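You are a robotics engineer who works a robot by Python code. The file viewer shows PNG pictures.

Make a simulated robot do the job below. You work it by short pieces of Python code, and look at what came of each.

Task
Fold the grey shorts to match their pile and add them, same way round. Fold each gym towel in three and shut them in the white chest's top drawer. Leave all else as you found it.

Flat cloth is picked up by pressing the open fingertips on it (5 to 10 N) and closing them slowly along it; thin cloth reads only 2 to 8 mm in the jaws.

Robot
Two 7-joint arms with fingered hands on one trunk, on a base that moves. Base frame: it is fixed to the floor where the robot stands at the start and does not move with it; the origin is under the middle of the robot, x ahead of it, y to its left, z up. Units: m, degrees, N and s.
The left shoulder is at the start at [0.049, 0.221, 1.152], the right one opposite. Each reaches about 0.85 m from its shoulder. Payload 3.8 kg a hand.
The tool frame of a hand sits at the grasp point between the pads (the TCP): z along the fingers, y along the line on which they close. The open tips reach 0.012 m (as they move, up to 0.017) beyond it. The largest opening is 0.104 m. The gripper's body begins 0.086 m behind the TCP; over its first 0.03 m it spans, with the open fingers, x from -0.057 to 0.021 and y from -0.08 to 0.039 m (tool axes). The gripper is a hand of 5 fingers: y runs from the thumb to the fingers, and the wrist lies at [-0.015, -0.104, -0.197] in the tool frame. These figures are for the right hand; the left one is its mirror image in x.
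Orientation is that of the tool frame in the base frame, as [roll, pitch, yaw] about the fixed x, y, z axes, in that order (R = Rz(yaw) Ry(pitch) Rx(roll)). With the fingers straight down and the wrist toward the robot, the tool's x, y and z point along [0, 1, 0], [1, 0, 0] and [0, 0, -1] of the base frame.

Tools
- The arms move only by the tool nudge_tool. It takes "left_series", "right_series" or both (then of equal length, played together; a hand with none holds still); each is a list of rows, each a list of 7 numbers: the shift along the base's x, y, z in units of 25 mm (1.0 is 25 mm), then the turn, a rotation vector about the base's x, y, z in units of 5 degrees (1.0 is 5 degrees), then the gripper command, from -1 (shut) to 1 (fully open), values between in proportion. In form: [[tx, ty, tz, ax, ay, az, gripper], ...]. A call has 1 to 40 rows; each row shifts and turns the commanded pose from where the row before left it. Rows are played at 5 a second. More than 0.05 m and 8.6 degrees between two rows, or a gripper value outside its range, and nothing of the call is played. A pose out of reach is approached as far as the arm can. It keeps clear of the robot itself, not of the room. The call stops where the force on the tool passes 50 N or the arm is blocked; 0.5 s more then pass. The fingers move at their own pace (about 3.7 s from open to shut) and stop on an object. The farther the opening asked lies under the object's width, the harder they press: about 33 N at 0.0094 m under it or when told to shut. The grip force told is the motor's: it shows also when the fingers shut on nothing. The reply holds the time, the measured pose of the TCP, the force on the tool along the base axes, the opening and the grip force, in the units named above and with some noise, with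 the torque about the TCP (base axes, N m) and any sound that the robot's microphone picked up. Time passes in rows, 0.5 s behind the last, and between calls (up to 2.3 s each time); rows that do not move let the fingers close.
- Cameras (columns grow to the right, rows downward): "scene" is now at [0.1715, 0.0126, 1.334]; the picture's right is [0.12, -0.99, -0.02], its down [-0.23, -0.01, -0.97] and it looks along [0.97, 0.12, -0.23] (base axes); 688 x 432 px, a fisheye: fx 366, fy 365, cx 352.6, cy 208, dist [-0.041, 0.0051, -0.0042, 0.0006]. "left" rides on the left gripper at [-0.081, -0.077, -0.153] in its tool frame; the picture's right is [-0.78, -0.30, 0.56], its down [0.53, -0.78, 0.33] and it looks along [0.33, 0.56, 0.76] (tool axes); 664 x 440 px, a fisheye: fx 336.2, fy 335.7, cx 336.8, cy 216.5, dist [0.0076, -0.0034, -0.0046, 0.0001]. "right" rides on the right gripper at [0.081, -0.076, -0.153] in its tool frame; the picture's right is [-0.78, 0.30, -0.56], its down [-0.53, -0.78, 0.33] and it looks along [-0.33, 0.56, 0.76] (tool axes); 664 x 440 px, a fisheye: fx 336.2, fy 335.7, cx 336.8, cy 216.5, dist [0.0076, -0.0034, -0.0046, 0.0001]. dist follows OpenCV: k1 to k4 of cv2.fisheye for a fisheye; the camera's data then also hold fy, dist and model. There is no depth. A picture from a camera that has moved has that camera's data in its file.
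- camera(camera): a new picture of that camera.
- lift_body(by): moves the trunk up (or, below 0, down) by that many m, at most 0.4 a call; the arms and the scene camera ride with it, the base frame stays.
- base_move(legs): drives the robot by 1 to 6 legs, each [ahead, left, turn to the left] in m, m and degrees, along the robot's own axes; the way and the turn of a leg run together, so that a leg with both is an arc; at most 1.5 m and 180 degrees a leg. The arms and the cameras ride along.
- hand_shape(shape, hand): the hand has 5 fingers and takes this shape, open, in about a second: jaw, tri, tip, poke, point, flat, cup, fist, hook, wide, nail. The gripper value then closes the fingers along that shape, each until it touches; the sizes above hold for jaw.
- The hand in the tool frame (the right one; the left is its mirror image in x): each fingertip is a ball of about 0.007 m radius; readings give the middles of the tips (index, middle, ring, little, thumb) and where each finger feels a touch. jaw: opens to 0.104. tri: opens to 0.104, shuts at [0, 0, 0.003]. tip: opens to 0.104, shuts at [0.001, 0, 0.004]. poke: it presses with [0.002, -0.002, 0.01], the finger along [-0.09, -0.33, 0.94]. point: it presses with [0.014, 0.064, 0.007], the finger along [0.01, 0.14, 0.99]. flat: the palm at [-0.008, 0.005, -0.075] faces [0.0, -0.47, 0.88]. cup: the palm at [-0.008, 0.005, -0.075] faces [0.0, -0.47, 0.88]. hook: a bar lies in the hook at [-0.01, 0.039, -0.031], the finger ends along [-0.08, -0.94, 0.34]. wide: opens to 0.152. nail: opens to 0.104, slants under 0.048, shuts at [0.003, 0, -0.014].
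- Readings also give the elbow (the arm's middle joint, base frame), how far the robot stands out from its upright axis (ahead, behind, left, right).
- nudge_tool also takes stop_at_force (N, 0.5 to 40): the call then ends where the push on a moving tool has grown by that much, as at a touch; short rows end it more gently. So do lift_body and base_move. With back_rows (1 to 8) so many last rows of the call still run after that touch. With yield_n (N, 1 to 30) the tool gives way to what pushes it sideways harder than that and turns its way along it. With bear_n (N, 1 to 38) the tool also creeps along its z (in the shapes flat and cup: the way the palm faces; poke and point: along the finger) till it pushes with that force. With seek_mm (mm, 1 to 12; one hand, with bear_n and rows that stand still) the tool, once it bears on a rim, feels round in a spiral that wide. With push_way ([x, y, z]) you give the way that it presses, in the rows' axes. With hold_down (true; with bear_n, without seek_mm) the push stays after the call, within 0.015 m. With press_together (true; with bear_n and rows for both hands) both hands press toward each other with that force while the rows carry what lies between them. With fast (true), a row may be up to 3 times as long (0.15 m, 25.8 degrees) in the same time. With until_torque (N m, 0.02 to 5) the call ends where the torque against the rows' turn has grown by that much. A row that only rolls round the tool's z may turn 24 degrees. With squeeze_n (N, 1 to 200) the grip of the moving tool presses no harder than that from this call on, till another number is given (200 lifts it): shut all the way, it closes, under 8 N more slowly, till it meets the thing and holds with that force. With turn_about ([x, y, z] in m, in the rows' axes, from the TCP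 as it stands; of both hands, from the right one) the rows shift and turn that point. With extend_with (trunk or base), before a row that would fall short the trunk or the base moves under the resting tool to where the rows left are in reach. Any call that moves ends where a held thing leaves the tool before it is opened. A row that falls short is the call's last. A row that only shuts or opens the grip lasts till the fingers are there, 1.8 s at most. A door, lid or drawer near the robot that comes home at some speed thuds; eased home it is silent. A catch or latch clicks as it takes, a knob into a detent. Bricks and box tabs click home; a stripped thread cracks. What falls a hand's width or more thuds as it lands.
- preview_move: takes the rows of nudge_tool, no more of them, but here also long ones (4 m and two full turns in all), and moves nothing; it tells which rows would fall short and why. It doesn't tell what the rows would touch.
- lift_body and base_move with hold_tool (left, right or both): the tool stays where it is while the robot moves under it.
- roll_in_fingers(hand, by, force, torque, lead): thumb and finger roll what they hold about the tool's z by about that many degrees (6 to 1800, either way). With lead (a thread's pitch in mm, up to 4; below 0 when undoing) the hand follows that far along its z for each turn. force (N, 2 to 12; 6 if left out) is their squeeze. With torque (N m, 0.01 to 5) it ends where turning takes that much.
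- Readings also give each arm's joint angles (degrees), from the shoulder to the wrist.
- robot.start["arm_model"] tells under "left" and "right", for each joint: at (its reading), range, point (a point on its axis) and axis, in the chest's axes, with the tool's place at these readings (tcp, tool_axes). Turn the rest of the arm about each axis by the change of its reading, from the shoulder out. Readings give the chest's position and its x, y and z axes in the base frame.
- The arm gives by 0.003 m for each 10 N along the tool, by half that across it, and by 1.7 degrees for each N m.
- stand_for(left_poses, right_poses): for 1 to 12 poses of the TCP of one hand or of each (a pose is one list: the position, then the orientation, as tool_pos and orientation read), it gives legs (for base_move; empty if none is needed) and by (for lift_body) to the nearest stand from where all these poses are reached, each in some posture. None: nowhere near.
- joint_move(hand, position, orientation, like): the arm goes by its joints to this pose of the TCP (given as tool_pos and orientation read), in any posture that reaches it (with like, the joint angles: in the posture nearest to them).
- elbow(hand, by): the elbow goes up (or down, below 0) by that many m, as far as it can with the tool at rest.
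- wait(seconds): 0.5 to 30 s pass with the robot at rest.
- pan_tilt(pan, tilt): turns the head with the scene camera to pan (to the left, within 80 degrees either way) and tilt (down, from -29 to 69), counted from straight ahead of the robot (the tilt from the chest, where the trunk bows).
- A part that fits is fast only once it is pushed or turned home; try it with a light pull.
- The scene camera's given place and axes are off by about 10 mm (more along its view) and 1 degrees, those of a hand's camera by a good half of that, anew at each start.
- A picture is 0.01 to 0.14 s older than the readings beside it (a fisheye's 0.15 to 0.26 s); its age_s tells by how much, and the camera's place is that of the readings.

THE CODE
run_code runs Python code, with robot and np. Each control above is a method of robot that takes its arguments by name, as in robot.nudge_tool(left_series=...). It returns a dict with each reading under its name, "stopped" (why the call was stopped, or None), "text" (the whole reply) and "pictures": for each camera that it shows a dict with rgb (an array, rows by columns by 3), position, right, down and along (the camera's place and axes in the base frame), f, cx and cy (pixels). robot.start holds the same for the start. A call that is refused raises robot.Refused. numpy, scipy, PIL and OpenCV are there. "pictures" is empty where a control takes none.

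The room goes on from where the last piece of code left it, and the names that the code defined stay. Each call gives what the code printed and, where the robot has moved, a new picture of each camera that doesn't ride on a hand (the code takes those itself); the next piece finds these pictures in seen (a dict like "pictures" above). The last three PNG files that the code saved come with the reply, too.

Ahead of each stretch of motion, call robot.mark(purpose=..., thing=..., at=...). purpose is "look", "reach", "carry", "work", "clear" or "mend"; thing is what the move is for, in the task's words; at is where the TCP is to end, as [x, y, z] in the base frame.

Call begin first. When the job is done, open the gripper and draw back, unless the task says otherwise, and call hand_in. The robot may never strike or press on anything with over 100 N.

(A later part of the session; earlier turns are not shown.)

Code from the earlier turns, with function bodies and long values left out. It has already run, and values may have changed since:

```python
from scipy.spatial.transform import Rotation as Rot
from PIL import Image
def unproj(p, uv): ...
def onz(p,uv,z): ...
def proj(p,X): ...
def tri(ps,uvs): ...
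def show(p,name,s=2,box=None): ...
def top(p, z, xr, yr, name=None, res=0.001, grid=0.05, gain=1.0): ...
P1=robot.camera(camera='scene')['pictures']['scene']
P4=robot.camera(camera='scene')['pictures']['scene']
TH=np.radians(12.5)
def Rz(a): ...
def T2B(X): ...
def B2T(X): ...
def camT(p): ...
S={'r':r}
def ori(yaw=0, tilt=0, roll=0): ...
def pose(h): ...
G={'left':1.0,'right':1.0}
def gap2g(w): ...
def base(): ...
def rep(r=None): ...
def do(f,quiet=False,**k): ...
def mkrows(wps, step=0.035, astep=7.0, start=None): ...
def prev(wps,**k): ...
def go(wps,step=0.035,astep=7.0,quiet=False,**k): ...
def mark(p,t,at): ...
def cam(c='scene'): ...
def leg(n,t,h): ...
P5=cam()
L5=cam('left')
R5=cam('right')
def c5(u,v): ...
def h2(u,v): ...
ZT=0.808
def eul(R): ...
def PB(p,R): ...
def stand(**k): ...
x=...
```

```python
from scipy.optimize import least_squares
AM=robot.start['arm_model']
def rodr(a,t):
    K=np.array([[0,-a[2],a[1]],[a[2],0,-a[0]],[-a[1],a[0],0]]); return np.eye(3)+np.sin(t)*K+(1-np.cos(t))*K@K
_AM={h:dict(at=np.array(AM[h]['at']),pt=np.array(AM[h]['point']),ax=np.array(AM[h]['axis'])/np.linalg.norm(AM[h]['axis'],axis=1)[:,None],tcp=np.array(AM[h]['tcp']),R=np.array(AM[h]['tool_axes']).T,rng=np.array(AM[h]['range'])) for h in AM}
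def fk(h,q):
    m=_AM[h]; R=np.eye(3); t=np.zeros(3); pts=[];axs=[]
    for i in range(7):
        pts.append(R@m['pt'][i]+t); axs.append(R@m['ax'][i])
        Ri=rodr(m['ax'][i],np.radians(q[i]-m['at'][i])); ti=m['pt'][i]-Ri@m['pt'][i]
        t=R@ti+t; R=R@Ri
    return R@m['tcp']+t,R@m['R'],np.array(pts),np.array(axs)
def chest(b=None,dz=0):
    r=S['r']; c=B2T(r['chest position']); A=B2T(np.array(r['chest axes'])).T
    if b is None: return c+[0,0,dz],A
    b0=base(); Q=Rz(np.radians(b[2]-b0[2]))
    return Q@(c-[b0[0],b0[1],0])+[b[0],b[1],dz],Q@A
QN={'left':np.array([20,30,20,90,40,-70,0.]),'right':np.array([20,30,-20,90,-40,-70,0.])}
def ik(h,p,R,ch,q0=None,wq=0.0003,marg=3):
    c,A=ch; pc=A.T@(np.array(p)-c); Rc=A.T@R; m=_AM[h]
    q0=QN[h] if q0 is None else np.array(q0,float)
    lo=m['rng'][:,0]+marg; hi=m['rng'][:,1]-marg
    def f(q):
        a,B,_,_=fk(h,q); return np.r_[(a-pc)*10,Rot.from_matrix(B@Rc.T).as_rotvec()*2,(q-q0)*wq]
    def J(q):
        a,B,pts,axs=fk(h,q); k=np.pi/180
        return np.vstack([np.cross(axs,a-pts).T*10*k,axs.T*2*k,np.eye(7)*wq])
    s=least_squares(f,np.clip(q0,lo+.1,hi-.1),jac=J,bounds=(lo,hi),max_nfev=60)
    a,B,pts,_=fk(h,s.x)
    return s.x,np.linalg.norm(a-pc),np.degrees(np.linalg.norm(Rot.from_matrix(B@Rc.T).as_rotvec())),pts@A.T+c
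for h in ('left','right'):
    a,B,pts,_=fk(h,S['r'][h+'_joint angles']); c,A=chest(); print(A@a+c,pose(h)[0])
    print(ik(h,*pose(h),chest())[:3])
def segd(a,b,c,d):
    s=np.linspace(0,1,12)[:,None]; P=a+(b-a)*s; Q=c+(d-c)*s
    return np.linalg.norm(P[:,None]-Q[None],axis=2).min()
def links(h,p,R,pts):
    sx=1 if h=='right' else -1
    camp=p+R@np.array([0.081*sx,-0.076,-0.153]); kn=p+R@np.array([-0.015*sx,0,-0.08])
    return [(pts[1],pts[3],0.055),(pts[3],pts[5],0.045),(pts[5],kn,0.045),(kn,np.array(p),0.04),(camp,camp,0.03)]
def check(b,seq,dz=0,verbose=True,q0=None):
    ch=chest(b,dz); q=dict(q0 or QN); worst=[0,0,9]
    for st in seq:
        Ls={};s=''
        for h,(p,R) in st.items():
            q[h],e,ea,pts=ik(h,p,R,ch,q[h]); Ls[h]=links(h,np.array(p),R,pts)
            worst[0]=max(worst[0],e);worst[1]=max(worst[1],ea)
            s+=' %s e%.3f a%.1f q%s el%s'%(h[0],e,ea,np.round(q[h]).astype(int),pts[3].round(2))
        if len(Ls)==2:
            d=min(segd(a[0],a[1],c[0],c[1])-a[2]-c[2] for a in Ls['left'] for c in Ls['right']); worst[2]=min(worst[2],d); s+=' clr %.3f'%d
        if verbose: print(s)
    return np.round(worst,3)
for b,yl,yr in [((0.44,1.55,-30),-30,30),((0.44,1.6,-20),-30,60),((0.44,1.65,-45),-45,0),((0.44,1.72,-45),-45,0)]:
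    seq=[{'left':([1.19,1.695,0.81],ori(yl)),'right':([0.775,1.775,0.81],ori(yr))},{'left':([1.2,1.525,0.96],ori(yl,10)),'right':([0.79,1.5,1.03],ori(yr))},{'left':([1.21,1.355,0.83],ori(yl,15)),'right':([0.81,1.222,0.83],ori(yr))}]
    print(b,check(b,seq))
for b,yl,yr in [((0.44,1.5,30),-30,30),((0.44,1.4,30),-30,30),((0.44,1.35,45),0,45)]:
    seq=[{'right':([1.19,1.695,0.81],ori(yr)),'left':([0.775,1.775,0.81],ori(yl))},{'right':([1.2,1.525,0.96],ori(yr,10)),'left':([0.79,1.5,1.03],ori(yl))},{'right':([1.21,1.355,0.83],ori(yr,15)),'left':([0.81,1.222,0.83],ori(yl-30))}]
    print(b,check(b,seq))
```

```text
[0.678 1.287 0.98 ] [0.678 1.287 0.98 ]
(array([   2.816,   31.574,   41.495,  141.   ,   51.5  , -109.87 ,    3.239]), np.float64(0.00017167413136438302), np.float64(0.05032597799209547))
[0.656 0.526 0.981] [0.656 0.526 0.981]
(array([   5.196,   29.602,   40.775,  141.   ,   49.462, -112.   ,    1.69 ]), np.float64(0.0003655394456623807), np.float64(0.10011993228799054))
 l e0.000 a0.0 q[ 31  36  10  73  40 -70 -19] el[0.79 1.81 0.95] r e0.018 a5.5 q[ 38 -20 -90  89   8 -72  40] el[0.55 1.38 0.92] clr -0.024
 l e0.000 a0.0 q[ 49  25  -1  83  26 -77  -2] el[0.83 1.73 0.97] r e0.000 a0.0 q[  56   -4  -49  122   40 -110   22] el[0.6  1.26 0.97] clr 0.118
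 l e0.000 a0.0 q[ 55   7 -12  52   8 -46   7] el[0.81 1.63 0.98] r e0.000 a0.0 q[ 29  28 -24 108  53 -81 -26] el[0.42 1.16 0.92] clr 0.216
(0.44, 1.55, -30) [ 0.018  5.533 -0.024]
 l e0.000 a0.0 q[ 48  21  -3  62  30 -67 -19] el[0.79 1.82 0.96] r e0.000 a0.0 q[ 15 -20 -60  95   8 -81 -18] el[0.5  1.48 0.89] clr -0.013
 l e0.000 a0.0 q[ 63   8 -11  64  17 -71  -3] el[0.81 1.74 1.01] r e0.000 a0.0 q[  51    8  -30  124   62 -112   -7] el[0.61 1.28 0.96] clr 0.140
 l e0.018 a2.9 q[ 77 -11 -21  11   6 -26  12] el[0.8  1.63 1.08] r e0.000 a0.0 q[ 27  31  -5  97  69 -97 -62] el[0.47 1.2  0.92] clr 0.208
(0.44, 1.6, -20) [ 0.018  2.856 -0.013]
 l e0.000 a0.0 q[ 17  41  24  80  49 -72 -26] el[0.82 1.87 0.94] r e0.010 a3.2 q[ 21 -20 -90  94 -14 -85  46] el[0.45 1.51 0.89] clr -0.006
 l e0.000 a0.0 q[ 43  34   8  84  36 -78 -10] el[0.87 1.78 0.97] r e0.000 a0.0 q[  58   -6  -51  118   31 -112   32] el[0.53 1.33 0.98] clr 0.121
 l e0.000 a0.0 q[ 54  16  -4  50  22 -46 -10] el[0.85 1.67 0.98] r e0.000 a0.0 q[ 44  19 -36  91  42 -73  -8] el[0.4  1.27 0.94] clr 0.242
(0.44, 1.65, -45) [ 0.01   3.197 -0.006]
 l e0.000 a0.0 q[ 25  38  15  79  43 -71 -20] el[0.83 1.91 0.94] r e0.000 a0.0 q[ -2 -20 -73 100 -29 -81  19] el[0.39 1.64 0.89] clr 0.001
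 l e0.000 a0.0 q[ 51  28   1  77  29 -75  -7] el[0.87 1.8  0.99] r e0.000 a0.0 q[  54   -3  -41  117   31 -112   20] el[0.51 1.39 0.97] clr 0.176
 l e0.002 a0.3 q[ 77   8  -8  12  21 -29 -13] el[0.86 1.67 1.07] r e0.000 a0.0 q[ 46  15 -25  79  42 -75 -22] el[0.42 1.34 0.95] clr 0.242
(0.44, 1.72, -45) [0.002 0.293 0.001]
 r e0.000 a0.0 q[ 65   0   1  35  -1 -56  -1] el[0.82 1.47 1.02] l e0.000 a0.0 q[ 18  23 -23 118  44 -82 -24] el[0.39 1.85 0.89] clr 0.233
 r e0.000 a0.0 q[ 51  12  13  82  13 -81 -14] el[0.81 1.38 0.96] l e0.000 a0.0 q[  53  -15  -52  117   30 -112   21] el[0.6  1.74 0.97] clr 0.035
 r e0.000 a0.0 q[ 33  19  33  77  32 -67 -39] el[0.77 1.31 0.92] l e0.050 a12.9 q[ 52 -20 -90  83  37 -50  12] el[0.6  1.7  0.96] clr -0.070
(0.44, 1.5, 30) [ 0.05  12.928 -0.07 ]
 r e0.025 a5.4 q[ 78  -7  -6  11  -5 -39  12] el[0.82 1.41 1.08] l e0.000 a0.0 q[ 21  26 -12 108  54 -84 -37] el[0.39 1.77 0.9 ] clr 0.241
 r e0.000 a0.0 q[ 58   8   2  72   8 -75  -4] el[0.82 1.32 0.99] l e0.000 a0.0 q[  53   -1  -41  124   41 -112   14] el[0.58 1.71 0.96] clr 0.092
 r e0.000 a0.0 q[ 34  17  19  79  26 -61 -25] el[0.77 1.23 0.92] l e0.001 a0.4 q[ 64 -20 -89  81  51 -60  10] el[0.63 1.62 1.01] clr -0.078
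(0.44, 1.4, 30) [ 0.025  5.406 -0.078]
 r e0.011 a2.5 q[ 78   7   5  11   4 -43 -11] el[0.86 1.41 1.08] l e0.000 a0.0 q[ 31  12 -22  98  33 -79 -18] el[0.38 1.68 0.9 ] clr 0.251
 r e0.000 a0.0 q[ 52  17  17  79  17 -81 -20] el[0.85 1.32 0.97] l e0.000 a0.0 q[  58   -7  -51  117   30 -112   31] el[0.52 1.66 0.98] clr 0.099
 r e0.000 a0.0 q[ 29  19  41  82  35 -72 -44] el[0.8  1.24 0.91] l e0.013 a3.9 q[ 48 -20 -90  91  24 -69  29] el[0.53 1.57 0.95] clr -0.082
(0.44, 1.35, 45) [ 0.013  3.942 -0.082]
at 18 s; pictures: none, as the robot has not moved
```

```python
QN={'left':np.array([25,30,15,90,40,-70,0.]),'right':np.array([25,30,15,90,40,-70,0.])}
import itertools
res=[]
for t,hd,yl,yr in itertools.product((1.35,1.42,1.5),(0,15,30),(-50,-80),(20,50)):
    b=(0.46,t,hd)
    seq=[{'right':([1.18,1.70,0.812],ori(yr)),'left':([0.78,1.78,0.812],ori(yl))},{'right':([1.2,1.525,0.96],ori(yr,15)),'left':([0.79,1.5,1.03],ori(yl))},{'right':([1.21,1.355,0.83],ori(yr,30)),'left':([0.81,1.222,0.83],ori(yl))}]
    res.append(('R far',b,yl,yr,check(b,seq,verbose=False)))
for t,hd,yl,yr in itertools.product((1.5,1.57,1.64),(0,-15,-30),(-20,-50),(50,80)):
    b=(0.46,t,hd)
    seq=[{'left':([1.18,1.70,0.812],ori(yl)),'right':([0.78,1.78,0.812],ori(yr))},{'left':([1.2,1.525,0.96],ori(yl)),'right':([0.79,1.5,1.03],ori(yr,15))},{'left':([1.21,1.355,0.83],ori(yl)),'right':([0.81,1.222,0.83],ori(yr,30))}]
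    res.append(('L far',b,yl,yr,check(b,seq,verbose=False)))
res.sort(key=lambda x:x[-1][0]*5-min(x[-1][2],0.05))
for x in res[:16]: print(x)
```

```text
('L far', (0.46, 1.57, -30), -50, 50, array([ 0.004,  1.132, -0.009]))
('L far', (0.46, 1.57, -30), -20, 50, array([ 0.004,  1.132, -0.021]))
('L far', (0.46, 1.57, -30), -50, 80, array([ 0.006,  1.912, -0.014]))
('L far', (0.46, 1.57, -30), -20, 80, array([ 0.006,  1.912, -0.027]))
('R far', (0.46, 1.42, 30), -50, 20, array([ 0.007,  2.038, -0.03 ]))
('R far', (0.46, 1.42, 30), -80, 20, array([ 0.01 ,  2.94 , -0.037]))
('L far', (0.46, 1.64, -30), -20, 50, array([0.019, 4.426, 0.006]))
('L far', (0.46, 1.64, -30), -50, 50, array([0.023, 5.314, 0.022]))
('L far', (0.46, 1.5, -15), -20, 80, array([ 0.009,  2.054, -0.049]))
('L far', (0.46, 1.64, -30), -20, 80, array([ 0.019,  4.426, -0.001]))
('L far', (0.46, 1.5, -15), -20, 50, array([ 0.009,  2.631, -0.052]))
('L far', (0.46, 1.64, -30), -50, 80, array([0.023, 5.314, 0.016]))
('R far', (0.46, 1.42, 30), -50, 50, array([ 0.009,  2.077, -0.059]))
('R far', (0.46, 1.5, 15), -80, 20, array([ 0.012,  3.21 , -0.044]))
('R far', (0.46, 1.42, 30), -80, 50, array([ 0.01 ,  2.94 , -0.057]))
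('R far', (0.46, 1.5, 15), -50, 20, array([ 0.013,  3.795, -0.048]))
at 18 s; pictures: none, as the robot has not moved
```

```python
mark('look','clearance of the trunk to the table',pose('left')[0])
do('pan_tilt',pan=0,tilt=66,quiet=True)
P6=cam(); show(P6,'a.png')
top(P6,0.8,(0.2,0.9),(0.45,1.4),'b.png',res=0.001,grid=0.05,gain=1.5)
print(P6['position'])
```

```text
[0.434 0.913 1.24 ]
at 19 s; pictures: scene, a.png, b.png
```

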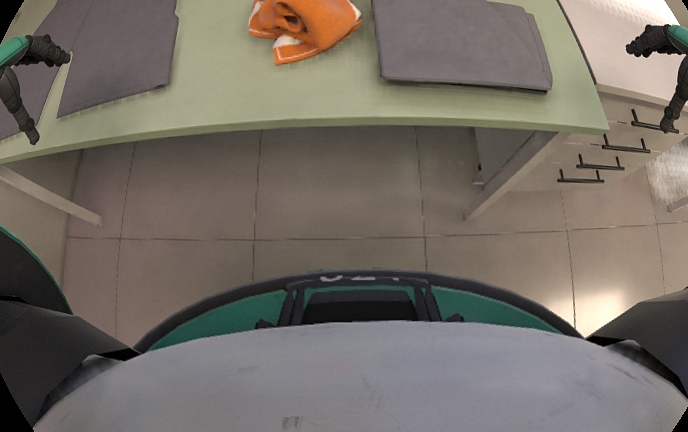

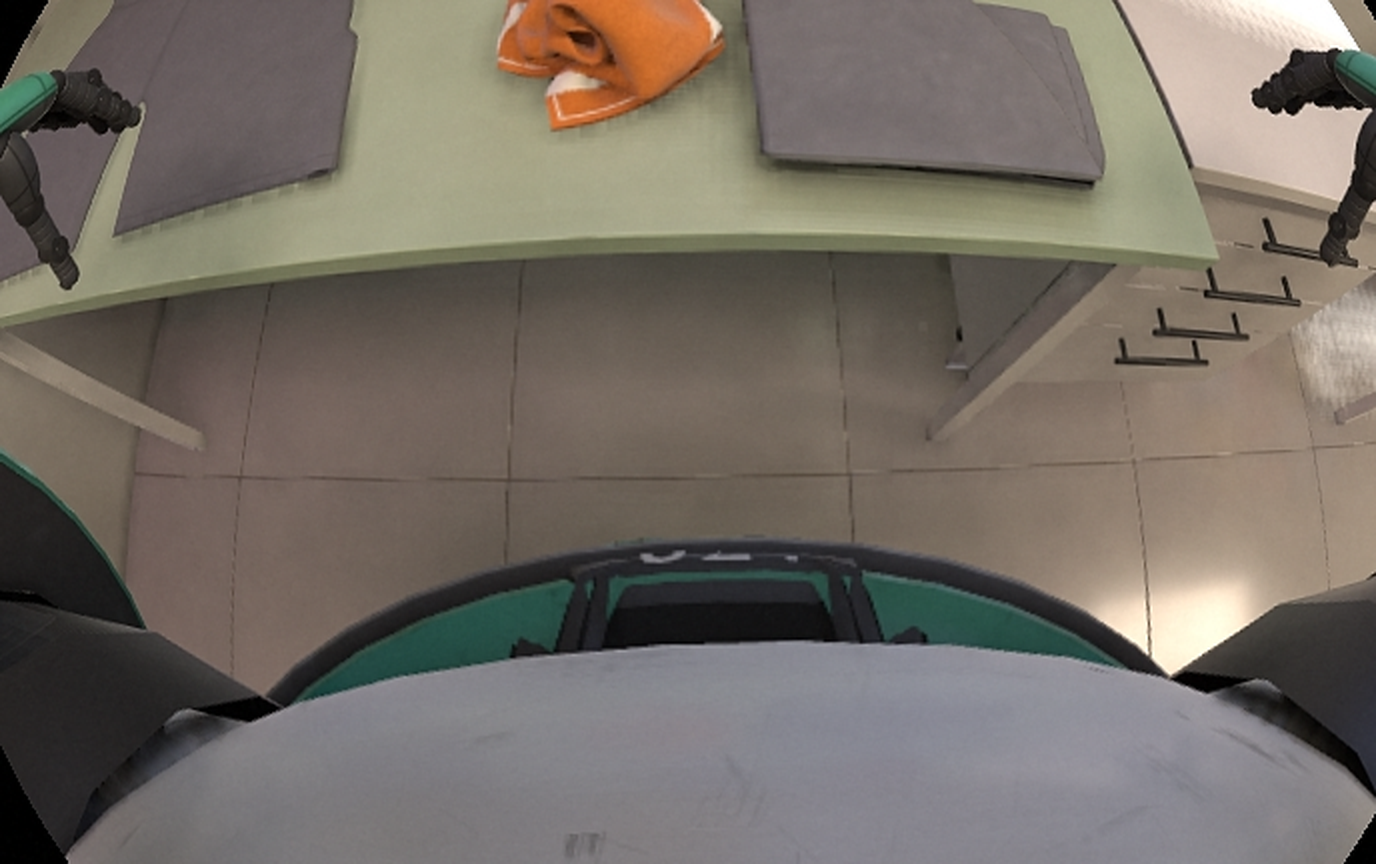

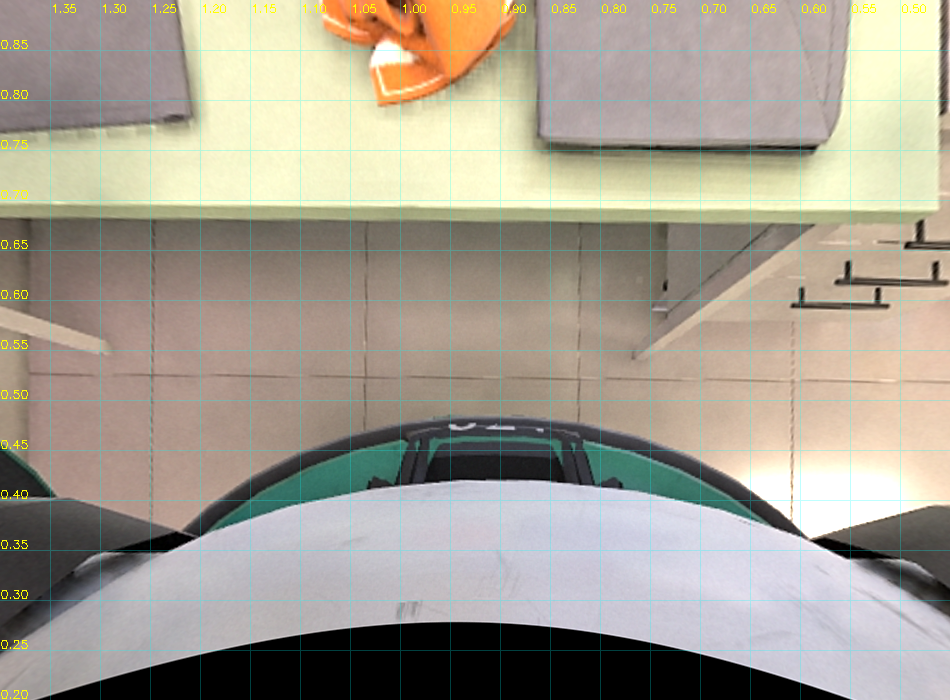

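```python
print('wall',onz(P6,[(66,240),(80,152),(63,300)],0),'leg',onz(P6,[(101,223),(466,219)],0))
for yl,yr in ((20,50),(35,60),(45,70)):
    b=(0.45,1.45,45)
    seq=[{'right':([1.18,1.70,0.812],ori(yr)),'left':([0.78,1.78,0.812],ori(yl))},{'right':([1.19,1.63,0.93],ori(yr,15)),'left':([0.785,1.68,0.98],ori(yl,15))}]
    print(b,check(b,seq))
    b=(0.45,1.2,45)
    seq=[{'right':([1.2,1.42,0.93],ori(yr,30)),'left':([0.80,1.35,0.98],ori(yl,30))},{'right':([1.21,1.355,0.83],ori(yr,50)),'left':([0.81,1.222,0.83],ori(yl,50))}]
    print(b,check(b,seq))
for yl,yr in ((10,50),(35,60)):
    b=(0.45,1.38,50)
    seq=[{'right':([1.18,1.70,0.812],ori(yr,10)),'left':([0.78,1.78,0.812],ori(yl))},{'right':([1.19,1.53,0.96],ori(yr,25)),'left':([0.79,1.5,1.03],ori(yl,25))},{'right':([1.21,1.355,0.83],ori(yr,40)),'left':([0.81,1.222,0.83],ori(yl-30,40))}]
    print(b,check(b,seq))
```

```text
wall [[0.679 2.207 0.   ]
 [1.115 2.219 0.   ]
 [0.404 2.199 0.   ]] leg [[0.757 1.979 0.   ]
 [0.738 0.493 0.   ]]
 r e0.000 a0.0 q[ 52  20  -5  56  26 -64 -13] el[0.86 1.42 0.98] l e0.000 a0.0 q[ 21   7 -34 113   6 -83  13] el[0.38 1.72 0.87] clr 0.206
 r e0.000 a0.0 q[ 40  27   8  85  35 -70 -14] el[0.85 1.35 0.95] l e0.000 a0.0 q[  28   -4  -47  132   -8 -100   21] el[0.44 1.7  0.89] clr 0.145
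(0.45, 1.45, 45) [0.    0.007 0.145]
 r e0.000 a0.0 q[ 35  26   6  86  38 -50 -15] el[0.84 1.09 0.93] l e0.000 a0.0 q[ 19  -3 -65 132 -32 -85  30] el[0.41 1.41 0.87] clr 0.057
 r e0.000 a0.0 q[ 24   9  32  75  80 -39 -80] el[0.76 1.11 0.88] l e0.000 a0.0 q[ 21   0 -96  98 -71 -73  82] el[0.4  1.42 0.87] clr -0.006
(0.45, 1.2, 45) [ 0.     0.019 -0.006]
 r e0.000 a0.0 q[ 55  20  -4  51  33 -65 -27] el[0.87 1.42 0.99] l e0.000 a0.0 q[ 20   3 -36 112  -7 -87  26] el[0.39 1.7  0.87] clr 0.188
 r e0.000 a0.0 q[ 43  28  10  80  43 -73 -28] el[0.86 1.35 0.96] l e0.000 a0.0 q[  28   -8  -52  128  -25 -106   30] el[0.46 1.68 0.89] clr 0.127
(0.45, 1.45, 45) [0.    0.009 0.127]
 r e0.000 a0.0 q[ 38  27   9  79  53 -54 -33] el[0.85 1.1  0.94] l e0.000 a0.0 q[ 25  -8 -72 124 -44 -97  43] el[0.44 1.41 0.88] clr 0.030
 r e0.000 a0.0 q[ 29  13  35  66  84 -52 -86] el[0.79 1.11 0.9 ] l e0.000 a0.0 q[  22  -11 -100   86  -71  -92   86] el[0.44 1.38 0.88] clr -0.004
(0.45, 1.2, 45) [ 0.     0.013 -0.004]
 r e0.000 a0.0 q[ 59  20  -3  43  38 -67 -41] el[0.88 1.43 1.  ] l e0.000 a0.0 q[ 20   1 -38 111 -14 -90  35] el[0.4  1.69 0.87] clr 0.177
 r e0.000 a0.0 q[ 47  27  12  72  49 -78 -41] el[0.87 1.36 0.97] l e0.000 a0.0 q[  29  -11  -55  124  -33 -110   37] el[0.47 1.67 0.9 ] clr 0.117
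(0.45, 1.45, 45) [0.    0.014 0.117]
 r e0.000 a0.0 q[ 44  25  13  70  61 -63 -49] el[0.86 1.11 0.96] l e0.000 a0.0 q[  29  -12  -75  118  -50 -107   50] el[0.47 1.41 0.89] clr 0.013
 r e0.000 a0.0 q[ 37  18  36  53  85 -64 -92] el[0.83 1.11 0.93] l e0.000 a0.0 q[  23  -19 -102   76  -69 -102   89] el[0.46 1.35 0.89] clr 0.013
(0.45, 1.2, 45) [0.    0.012 0.013]
 r e0.000 a0.0 q[ 48  20  -3  58  24 -53 -10] el[0.85 1.37 0.96] l e0.000 a0.0 q[ 31   8 -30 100  23 -79  -5] el[0.38 1.68 0.89] clr 0.231
 r e0.000 a0.0 q[ 26  29  25  98  41 -67 -19] el[0.83 1.26 0.92] l e0.000 a0.0 q[ 29 -13 -64 131 -14 -96  23] el[0.45 1.59 0.9 ] clr 0.036
 r e0.000 a0.0 q[ 14  18  58  82  74 -63 -71] el[0.76 1.24 0.88] l e0.000 a0.0 q[ 15  -9 -94  94 -38 -36  46] el[0.39 1.54 0.87] clr -0.084
(0.45, 1.38, 50) [ 0.     0.012 -0.084]
 r e0.000 a0.0 q[ 51  21  -2  53  35 -54 -26] el[0.86 1.37 0.97] l e0.000 a0.0 q[ 27   2 -32 103   1 -82  19] el[0.39 1.65 0.88] clr 0.221
 r e0.000 a0.0 q[ 30  30  27  92  52 -72 -32] el[0.85 1.27 0.93] l e0.000 a0.0 q[  36  -20  -75  121  -35 -112   42] el[0.49 1.58 0.92] clr 0.009
 r e0.000 a0.0 q[ 18  24  59  72  77 -74 -78] el[0.8  1.23 0.9 ] l e0.000 a0.0 q[  12  -20 -105   81  -62  -65   72] el[0.42 1.49 0.89] clr -0.059
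(0.45, 1.38, 50) [ 0.     0.012 -0.059]
at 19 s; pictures: none, as the robot has not moved
```

```python
mark('reach','grey shorts',[1.18,1.68,0.9])
do('base_move',legs=[leg(0.44,1.43,45)])
do('pan_tilt',pan=-25,tilt=40,quiet=True)
P7=cam(); show(P7,'a.png')
top(P7,ZT,(0.65,1.42),(1.05,2.0),'b.png',res=0.0008,grid=0.05,gain=1.4)
```

```text
t 22.4 stopped None base [ 0.44   1.442 46.1  ] out [0.42, 0.36, 0.51, 0.54] chest [0.447 1.447 1.157]
  left [0.411 1.957 0.981] y [0.7  0.72 0.  ] z [ 0.  0. -1.] F [-0.2  0.  -0.1] gap 0.1036 gf 0.1 el [0.124 1.748 0.962] q [-12  44  47 141  62 -97  12]
  right [0.958 1.428 0.981] y [ 0.7   0.72 -0.  ] z [-0. -0. -1.] F [0.4 0.1 0. ] gap 0.104 gf 0.1 el [0.734 1.067 1.255] q [ 62 126 -58 141  87 -41  28]
at 24 s; pictures: scene, a.png, b.png
```

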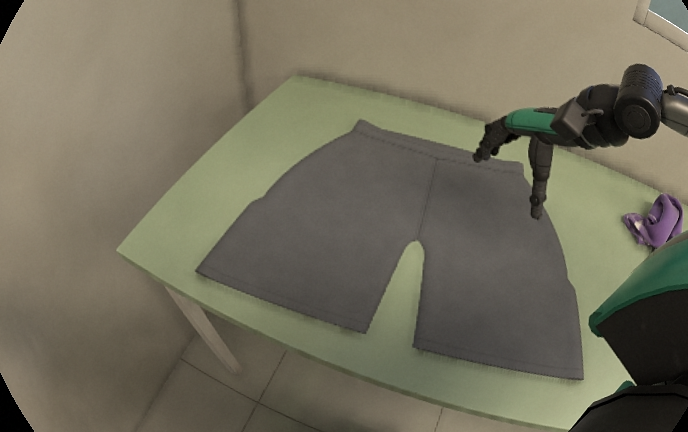

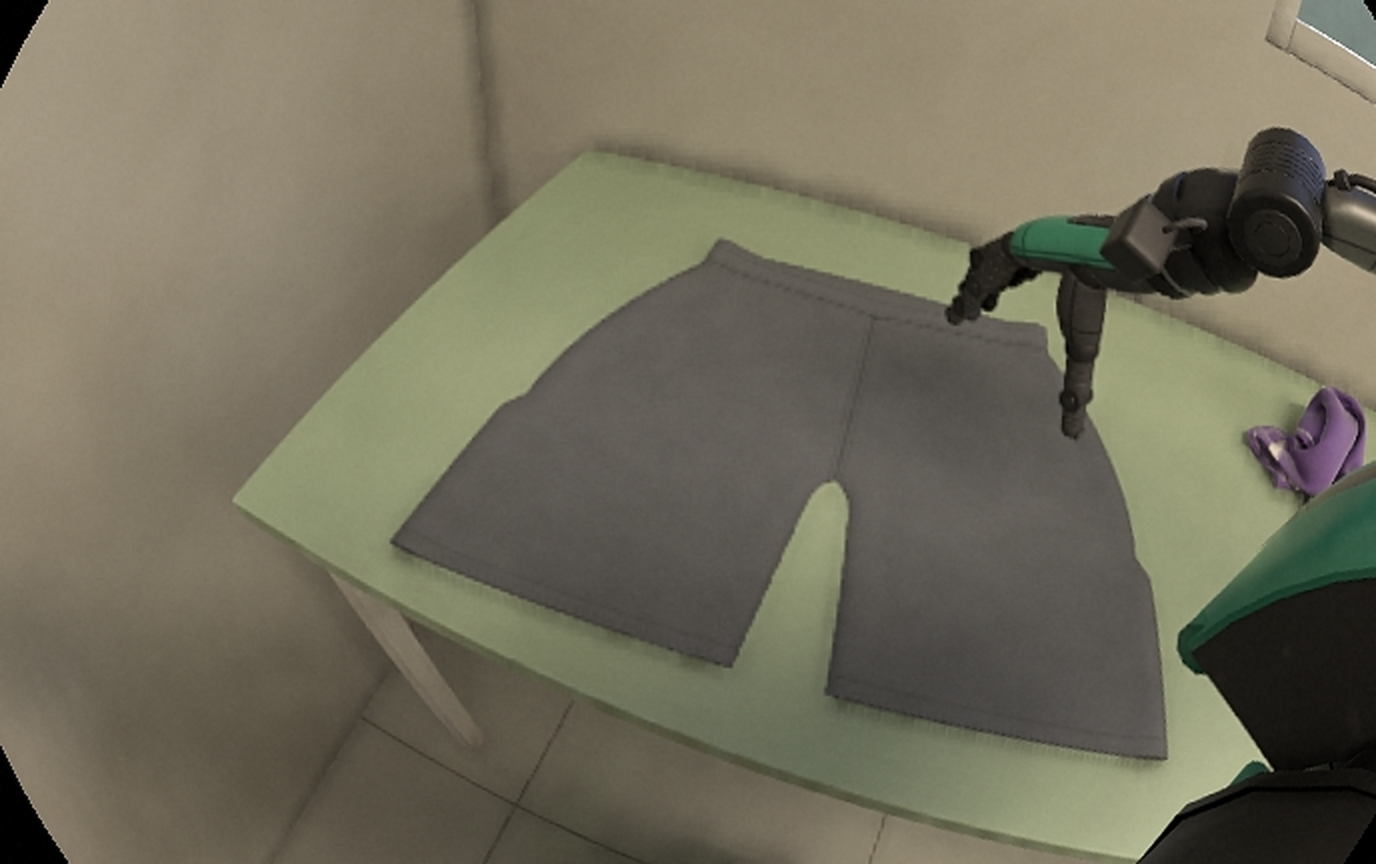

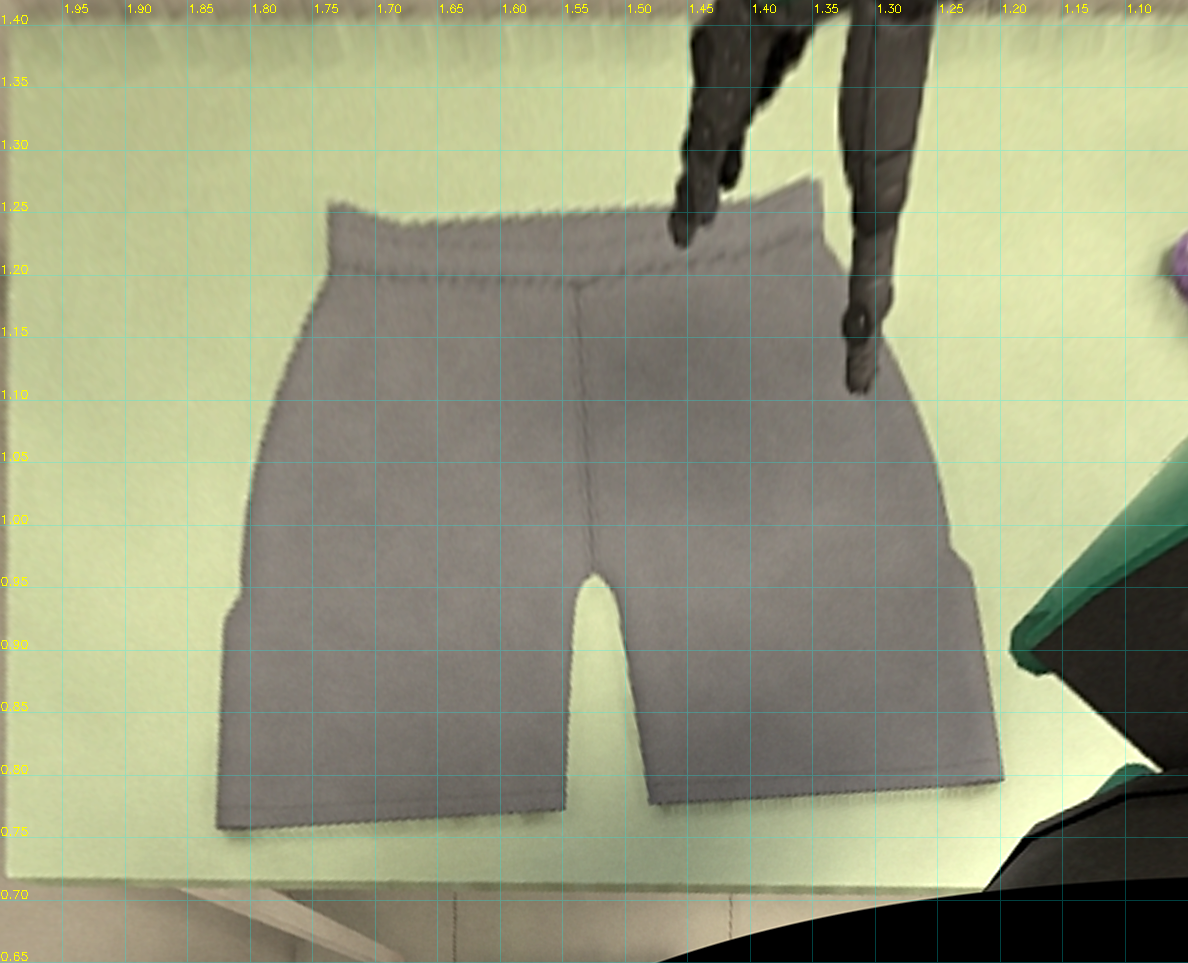

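```python
def jm(h,p,R,like=None,**k):
    x=PB(p,R)
    if like is None: like=ik(h,p,R,chest())[0]
    return do('joint_move',hand=h,position=x[:3],orientation=x[3:],like=[float(v) for v in like],**k)
mark('reach','grey shorts',[1.19,1.70,0.82])
jm('right',[1.12,1.62,0.95],ori(60),quiet=True)
go({'left':[([0.785,1.785,0.88],ori(30),gap2g(0.045),12)],'right':[([1.19,1.695,0.88],ori(60),gap2g(0.045))]})
P8=cam();L8=cam('left');R8=cam('right')
show(L8,'l.png',1.6);show(R8,'r.png',1.6)
a=top(L8,ZT,(0.68,0.95),(1.6,1.95),res=0.0006,grid=0.02,gain=1.3);b=top(R8,ZT,(1.08,1.35),(1.5,1.85),res=0.0006,grid=0.02,gain=1.3)
Image.fromarray(np.hstack([a[:450],b[:450]])).save('b.png')
print(S['r']['left_fingertips'],S['r']['right_fingertips'])
```

```text
t 28.1 stopped None base [ 0.44   1.441 46.   ] out [0.7, 0.36, 0.54, 0.45] chest [0.447 1.448 1.157]
  left [0.479 1.929 0.962] y [ 0.73  0.68 -0.01] z [-0. -0. -1.] F [-0.2 -0.3 -0.4] gap 0.096 gf 16.9 el [0.131 1.781 0.981] q [ -8  52  30 144  56 -92  24]
  right [1.136 1.637 0.934] y [ 0.5   0.87 -0.  ] z [-0. -0. -1.] F [-0.1 -0.2 -0.2] gap 0.0937 gf 0.1 el [0.873 1.349 0.984] q [ 49  32  -3  80  41 -86 -14]
   left hand out of reach, approached as far as the arm can: row 3 (row 3: joint 4 at its end (1 is at the shoulder); short by 0.022 m and 1.0 degrees) | left joints allow a turn about the tool's z of: [210.0, 0.0] | right joints allow a turn about the tool's z of: [130.0, -60.0]
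[[-0.0061, 0.0499, 0.005], [0.0112, 0.0531, 0.004], [0.0272, 0.0521, 0.0003], [0.0427, 0.0527, -0.0169], [0.0001, -0.0494, 0.0048]] [[0.0062, 0.0507, 0.0039], [-0.0111, 0.0529, 0.0044], [-0.0271, 0.0528, 0.0001], [-0.0432, 0.0533, -0.0166], [0.0, -0.0483, 0.0051]]
at 28 s; pictures: scene, l.png, r.png, b.png
```

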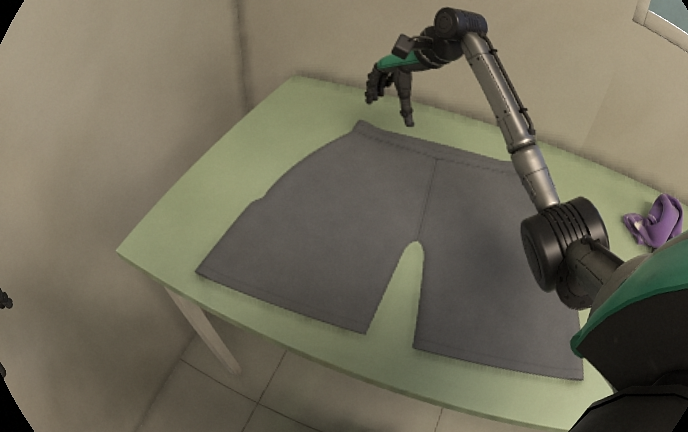

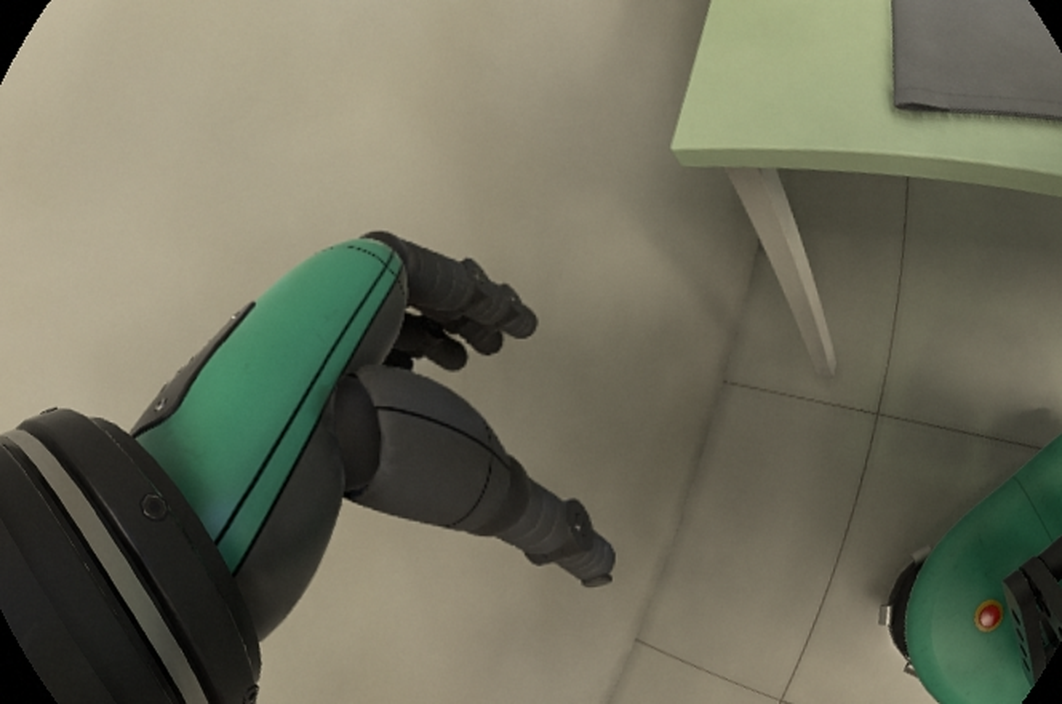

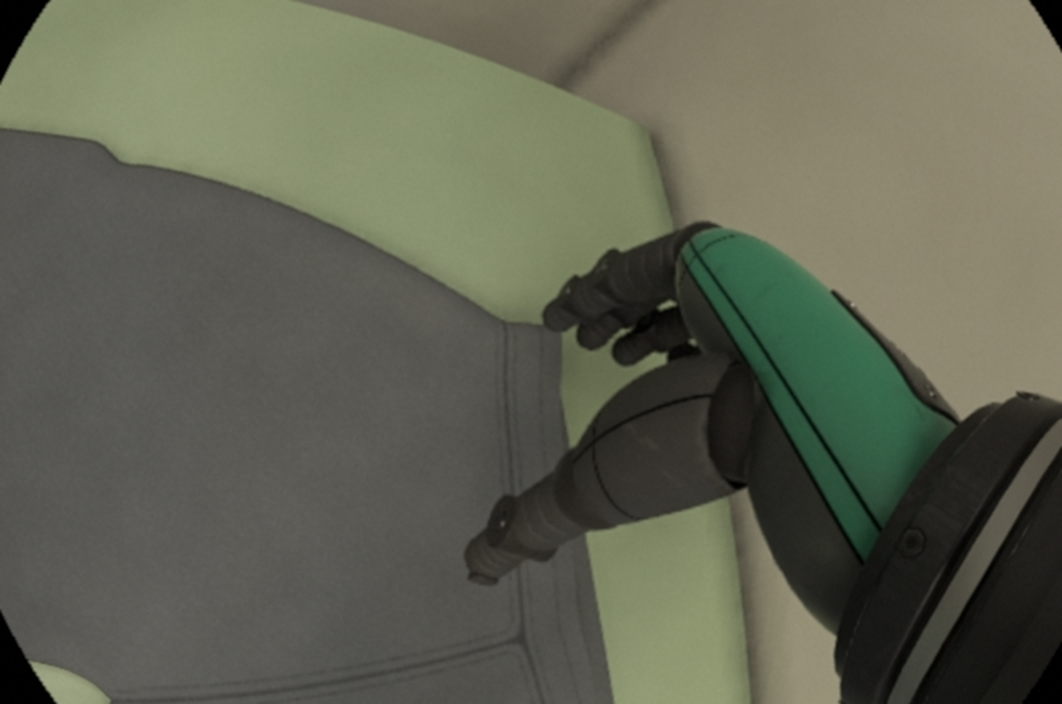

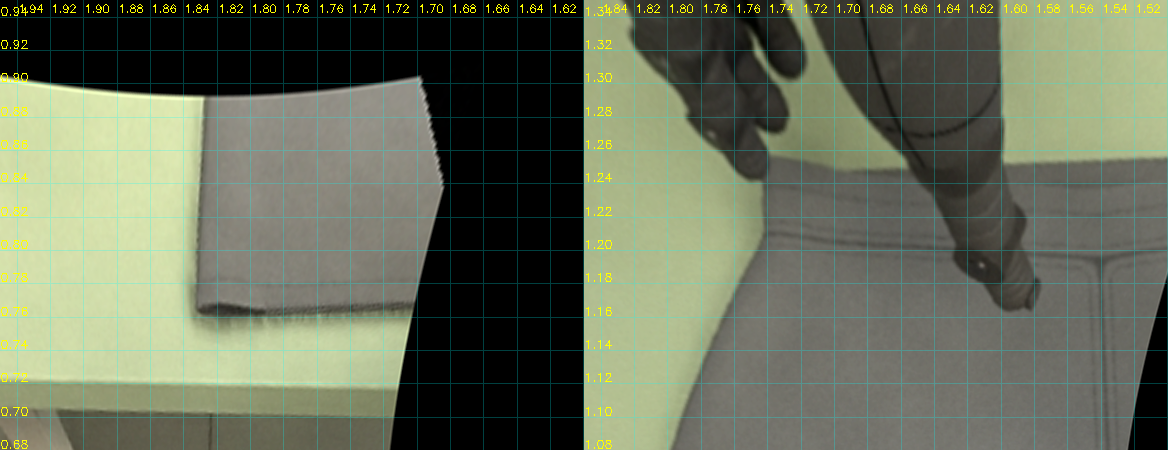

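```python
def go(wps,step=0.035,astep=7.0,quiet=False,force=False,**k):
    rows=mkrows(wps,step,astep); n=len(next(iter(rows.values())))
    for a in range(0,n,40):
        kw={h+'_series':rows[h][a:a+40] for h in rows}
        if not force:
            t=robot.preview_move(**kw)['text']
            if not t.startswith('every row is in reach'):
                print('NOT RUN (rows from %d of %d):'%(a,n),'\n'.join(l for l in t.split('\n') if 'fingertips at' not in l)); raise RuntimeError('unreachable')
        r=do('nudge_tool',quiet=True,**kw,**k)
        for h in rows: G[h]=rows[h][a:a+40][-1][6]
        if r['stopped'] or 'out of reach' in r['text']: print('!! stopped',r['stopped']); break
    if not quiet: rep()
    return r
def syncG():
    for h in G: G[h]=gap2g(S['r'][h+'_finger_gap'])
syncG()
print(tri([P8,L8],[(195.5,271),(894/1.6,105/1.6)]), tri([P8,L8],[(116.5,250),(671/1.6,148/1.6)]), tri([P8,R8],[(437,159),(523/1.6,640/1.6)]),tri([P8,R8],[(263,198),(121/1.6,161/1.6)]))
go({'left':[([0.64,1.93,0.93],ori(35),gap2g(0.07)),([0.785,1.80,0.87],ori(30),gap2g(0.045))],'right':[([1.18,1.68,0.91],ori(60),gap2g(0.07)),([1.205,1.70,0.87],ori(60),gap2g(0.045))]})
P8=cam();L8=cam('left');R8=cam('right')
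show(P8,'l.png',2)
a=top(L8,ZT,(0.68,0.95),(1.6,1.95),res=0.0006,grid=0.02,gain=1.3);b=top(R8,ZT,(1.08,1.35),(1.5,1.85),res=0.0006,grid=0.02,gain=1.3)
Image.fromarray(np.hstack([a[:450],b[:450]])).save('b.png')
print(S['r']['left_fingertips'],S['r']['right_fingertips'])
```

```text
(array([0.762, 1.83 , 0.806]), [2.5706844307346235, 3.655877652535644]) (array([0.724, 2.003, 0.803]), [2.4085206371972268, 3.448272004674492]) (array([1.198, 1.538, 0.802]), [0.18118549026666955, 0.39006932729853155]) (array([0.951, 1.817, 0.8  ]), [3.3481188758945635, 6.555158302697496])
t 30.9 stopped None base [ 0.44   1.441 46.   ] out [0.78, 0.36, 0.37, 0.46] chest [0.447 1.448 1.157]
  left [0.785 1.8   0.871] y [0.87 0.5  0.  ] z [ 0.  0. -1.] F [ 0.   0.  -0.2] gap 0.0455 gf 0.2 el [0.388 1.821 0.941] q [ 46  20 -49 111  20 -88  40]
  right [1.204 1.701 0.87 ] y [0.5  0.87 0.01] z [ 0.    0.01 -1.  ] F [ 0.1  0.1 -0.4] gap 0.0449 gf 0.0 el [0.886 1.428 1.046] q [ 69  23 -10  37  38 -65 -29]
   left joints allow a turn about the tool's z of: [200.0, -50.0] | right joints allow a turn about the tool's z of: [80.0, -10.0]
[[-0.0057, 0.0288, 0.0042], [0.0106, 0.0291, 0.0041], [0.027, 0.0293, -0.0003], [0.0424, 0.0317, -0.0119], [0.0006, -0.0301, 0.0027]] [[0.0059, 0.0289, 0.0043], [-0.011, 0.0302, 0.0032], [-0.0275, 0.0305, -0.0002], [-0.0431, 0.032, -0.0118], [0.0001, -0.0294, 0.003]]
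at 31 s; pictures: scene, l.png, b.png
```

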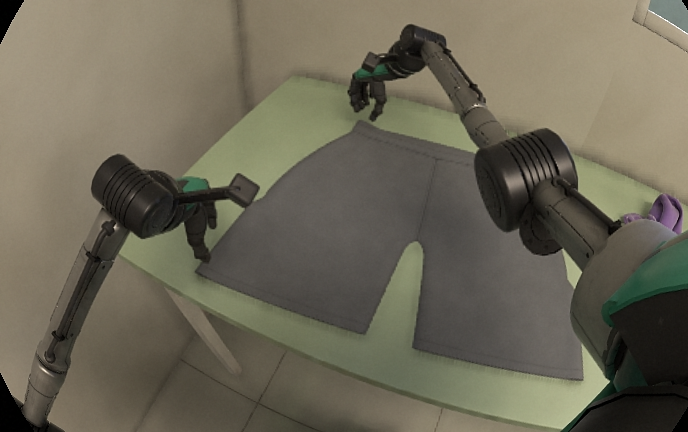

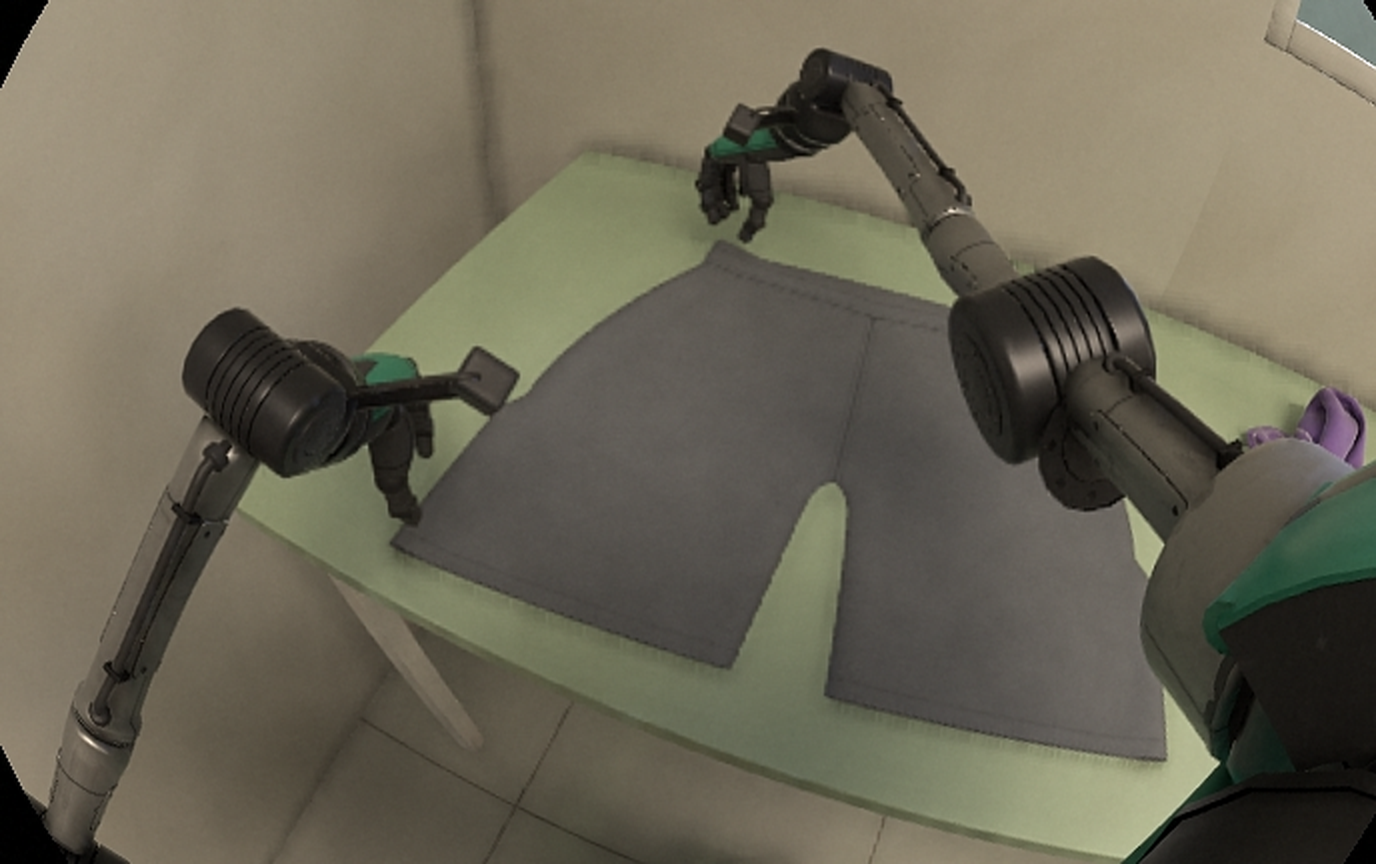

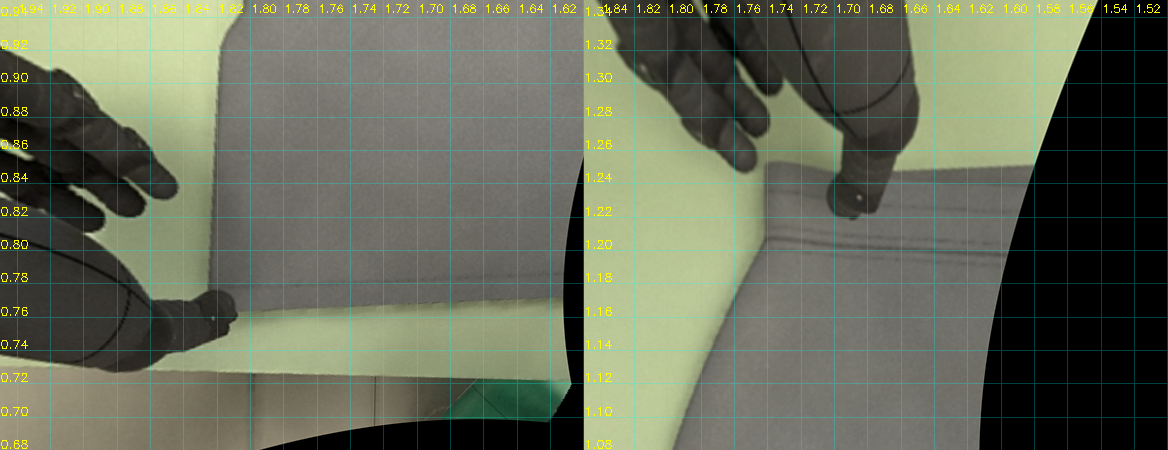

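```python
go({'left':[([0.80,1.797,0.824],ori(45),gap2g(0.045),4)],'right':[([1.21,1.712,0.824],ori(60),gap2g(0.045))]},quiet=True)
mark('work','grey shorts',[1.2,1.69,0.815])
def still(hs,n): return {h+'_series':[[0,0,0,0,0,0,G[h]]]*n for h in hs}
do('nudge_tool',**still(['left','right'],6),bear_n=6)
```

```text
NOT RUN (rows from 0 of 4): right hand would fall short: row 4 (row 4: the arm is stretched; short by 0.004 m and 0.0 degrees; the last pose is in reach with the trunk moved by -0.1 m; with extend_with the robot looks for a place from which the rows are in reach)
Traceback (most recent call last):
  File "code20", line 1, in <module>
    go({'left':[([0.80,1.797,0.824],ori(45),gap2g(0.045),4)],'right':[([1.21,1.712,0.824],ori(60),gap2g(0.045))]},quiet=True)
    ~~^^^^^^^^^^^^^^^^^^^^^^^^^^^^^^^^^^^^^^^^^^^^^^^^^^^^^^^^^^^^^^^^^^^^^^^^^^^^^^^^^^^^^^^^^^^^^^^^^^^^^^^^^^^^^^^^^^^^^^^
  File "code19", line 8, in go
    print('NOT RUN (rows from %d of %d):'%(a,n),'\n'.join(l for l in t.split('\n') if 'fingertips at' not in l)); raise RuntimeError('unreachable')
                                                                                                                  ^^^^^^^^^^^^^^^^^^^^^^^^^^^^^^^^^
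RuntimeError: unreachable
at 31 s; pictures: scene
```

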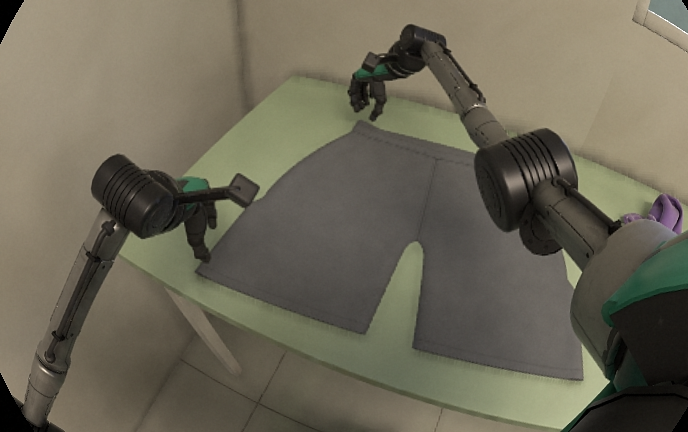

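```python
do('base_move',legs=[leg(0.465,1.475,46)],hold_tool='both',quiet=True)
go({'left':[([0.80,1.797,0.824],ori(45),gap2g(0.045),4)],'right':[([1.21,1.712,0.824],ori(60),gap2g(0.045))]},quiet=True)
mark('work','grey shorts',[1.2,1.69,0.815])
def still(hs,n): return {h+'_series':[[0,0,0,0,0,0,G[h]]]*n for h in hs}
do('nudge_tool',**still(['left','right'],6),bear_n=6)
L8=cam('left');R8=cam('right')
Image.fromarray(np.hstack([L8['rgb'],R8['rgb']])).save('b.png')
```

```text
t 35.6 stopped None base [ 0.465  1.47  46.2  ] out [0.76, 0.37, 0.35, 0.46] chest [0.47  1.48  1.157]
  left [0.799 1.796 0.809] y [ 0.71  0.71 -0.  ] z [-0. -0. -1.] F [ 0.1 -0.1  0. ] gap 0.0455 gf 0.2 el [0.411 1.816 0.912] q [ 38  16 -56 109   4 -92  57]
  right [1.21  1.712 0.817] y [0.5  0.87 0.  ] z [ 0. -0. -1.] F [-0.2  0.6  6.6] gap 0.0446 gf 0.1 el [0.895 1.433 1.   ] q [ 57  24  -8  48  38 -64 -28]
   left joints allow a turn about the tool's z of: [230.0, -50.0] | right joints allow a turn about the tool's z of: [90.0, -20.0]
at 36 s; pictures: scene, b.png
```

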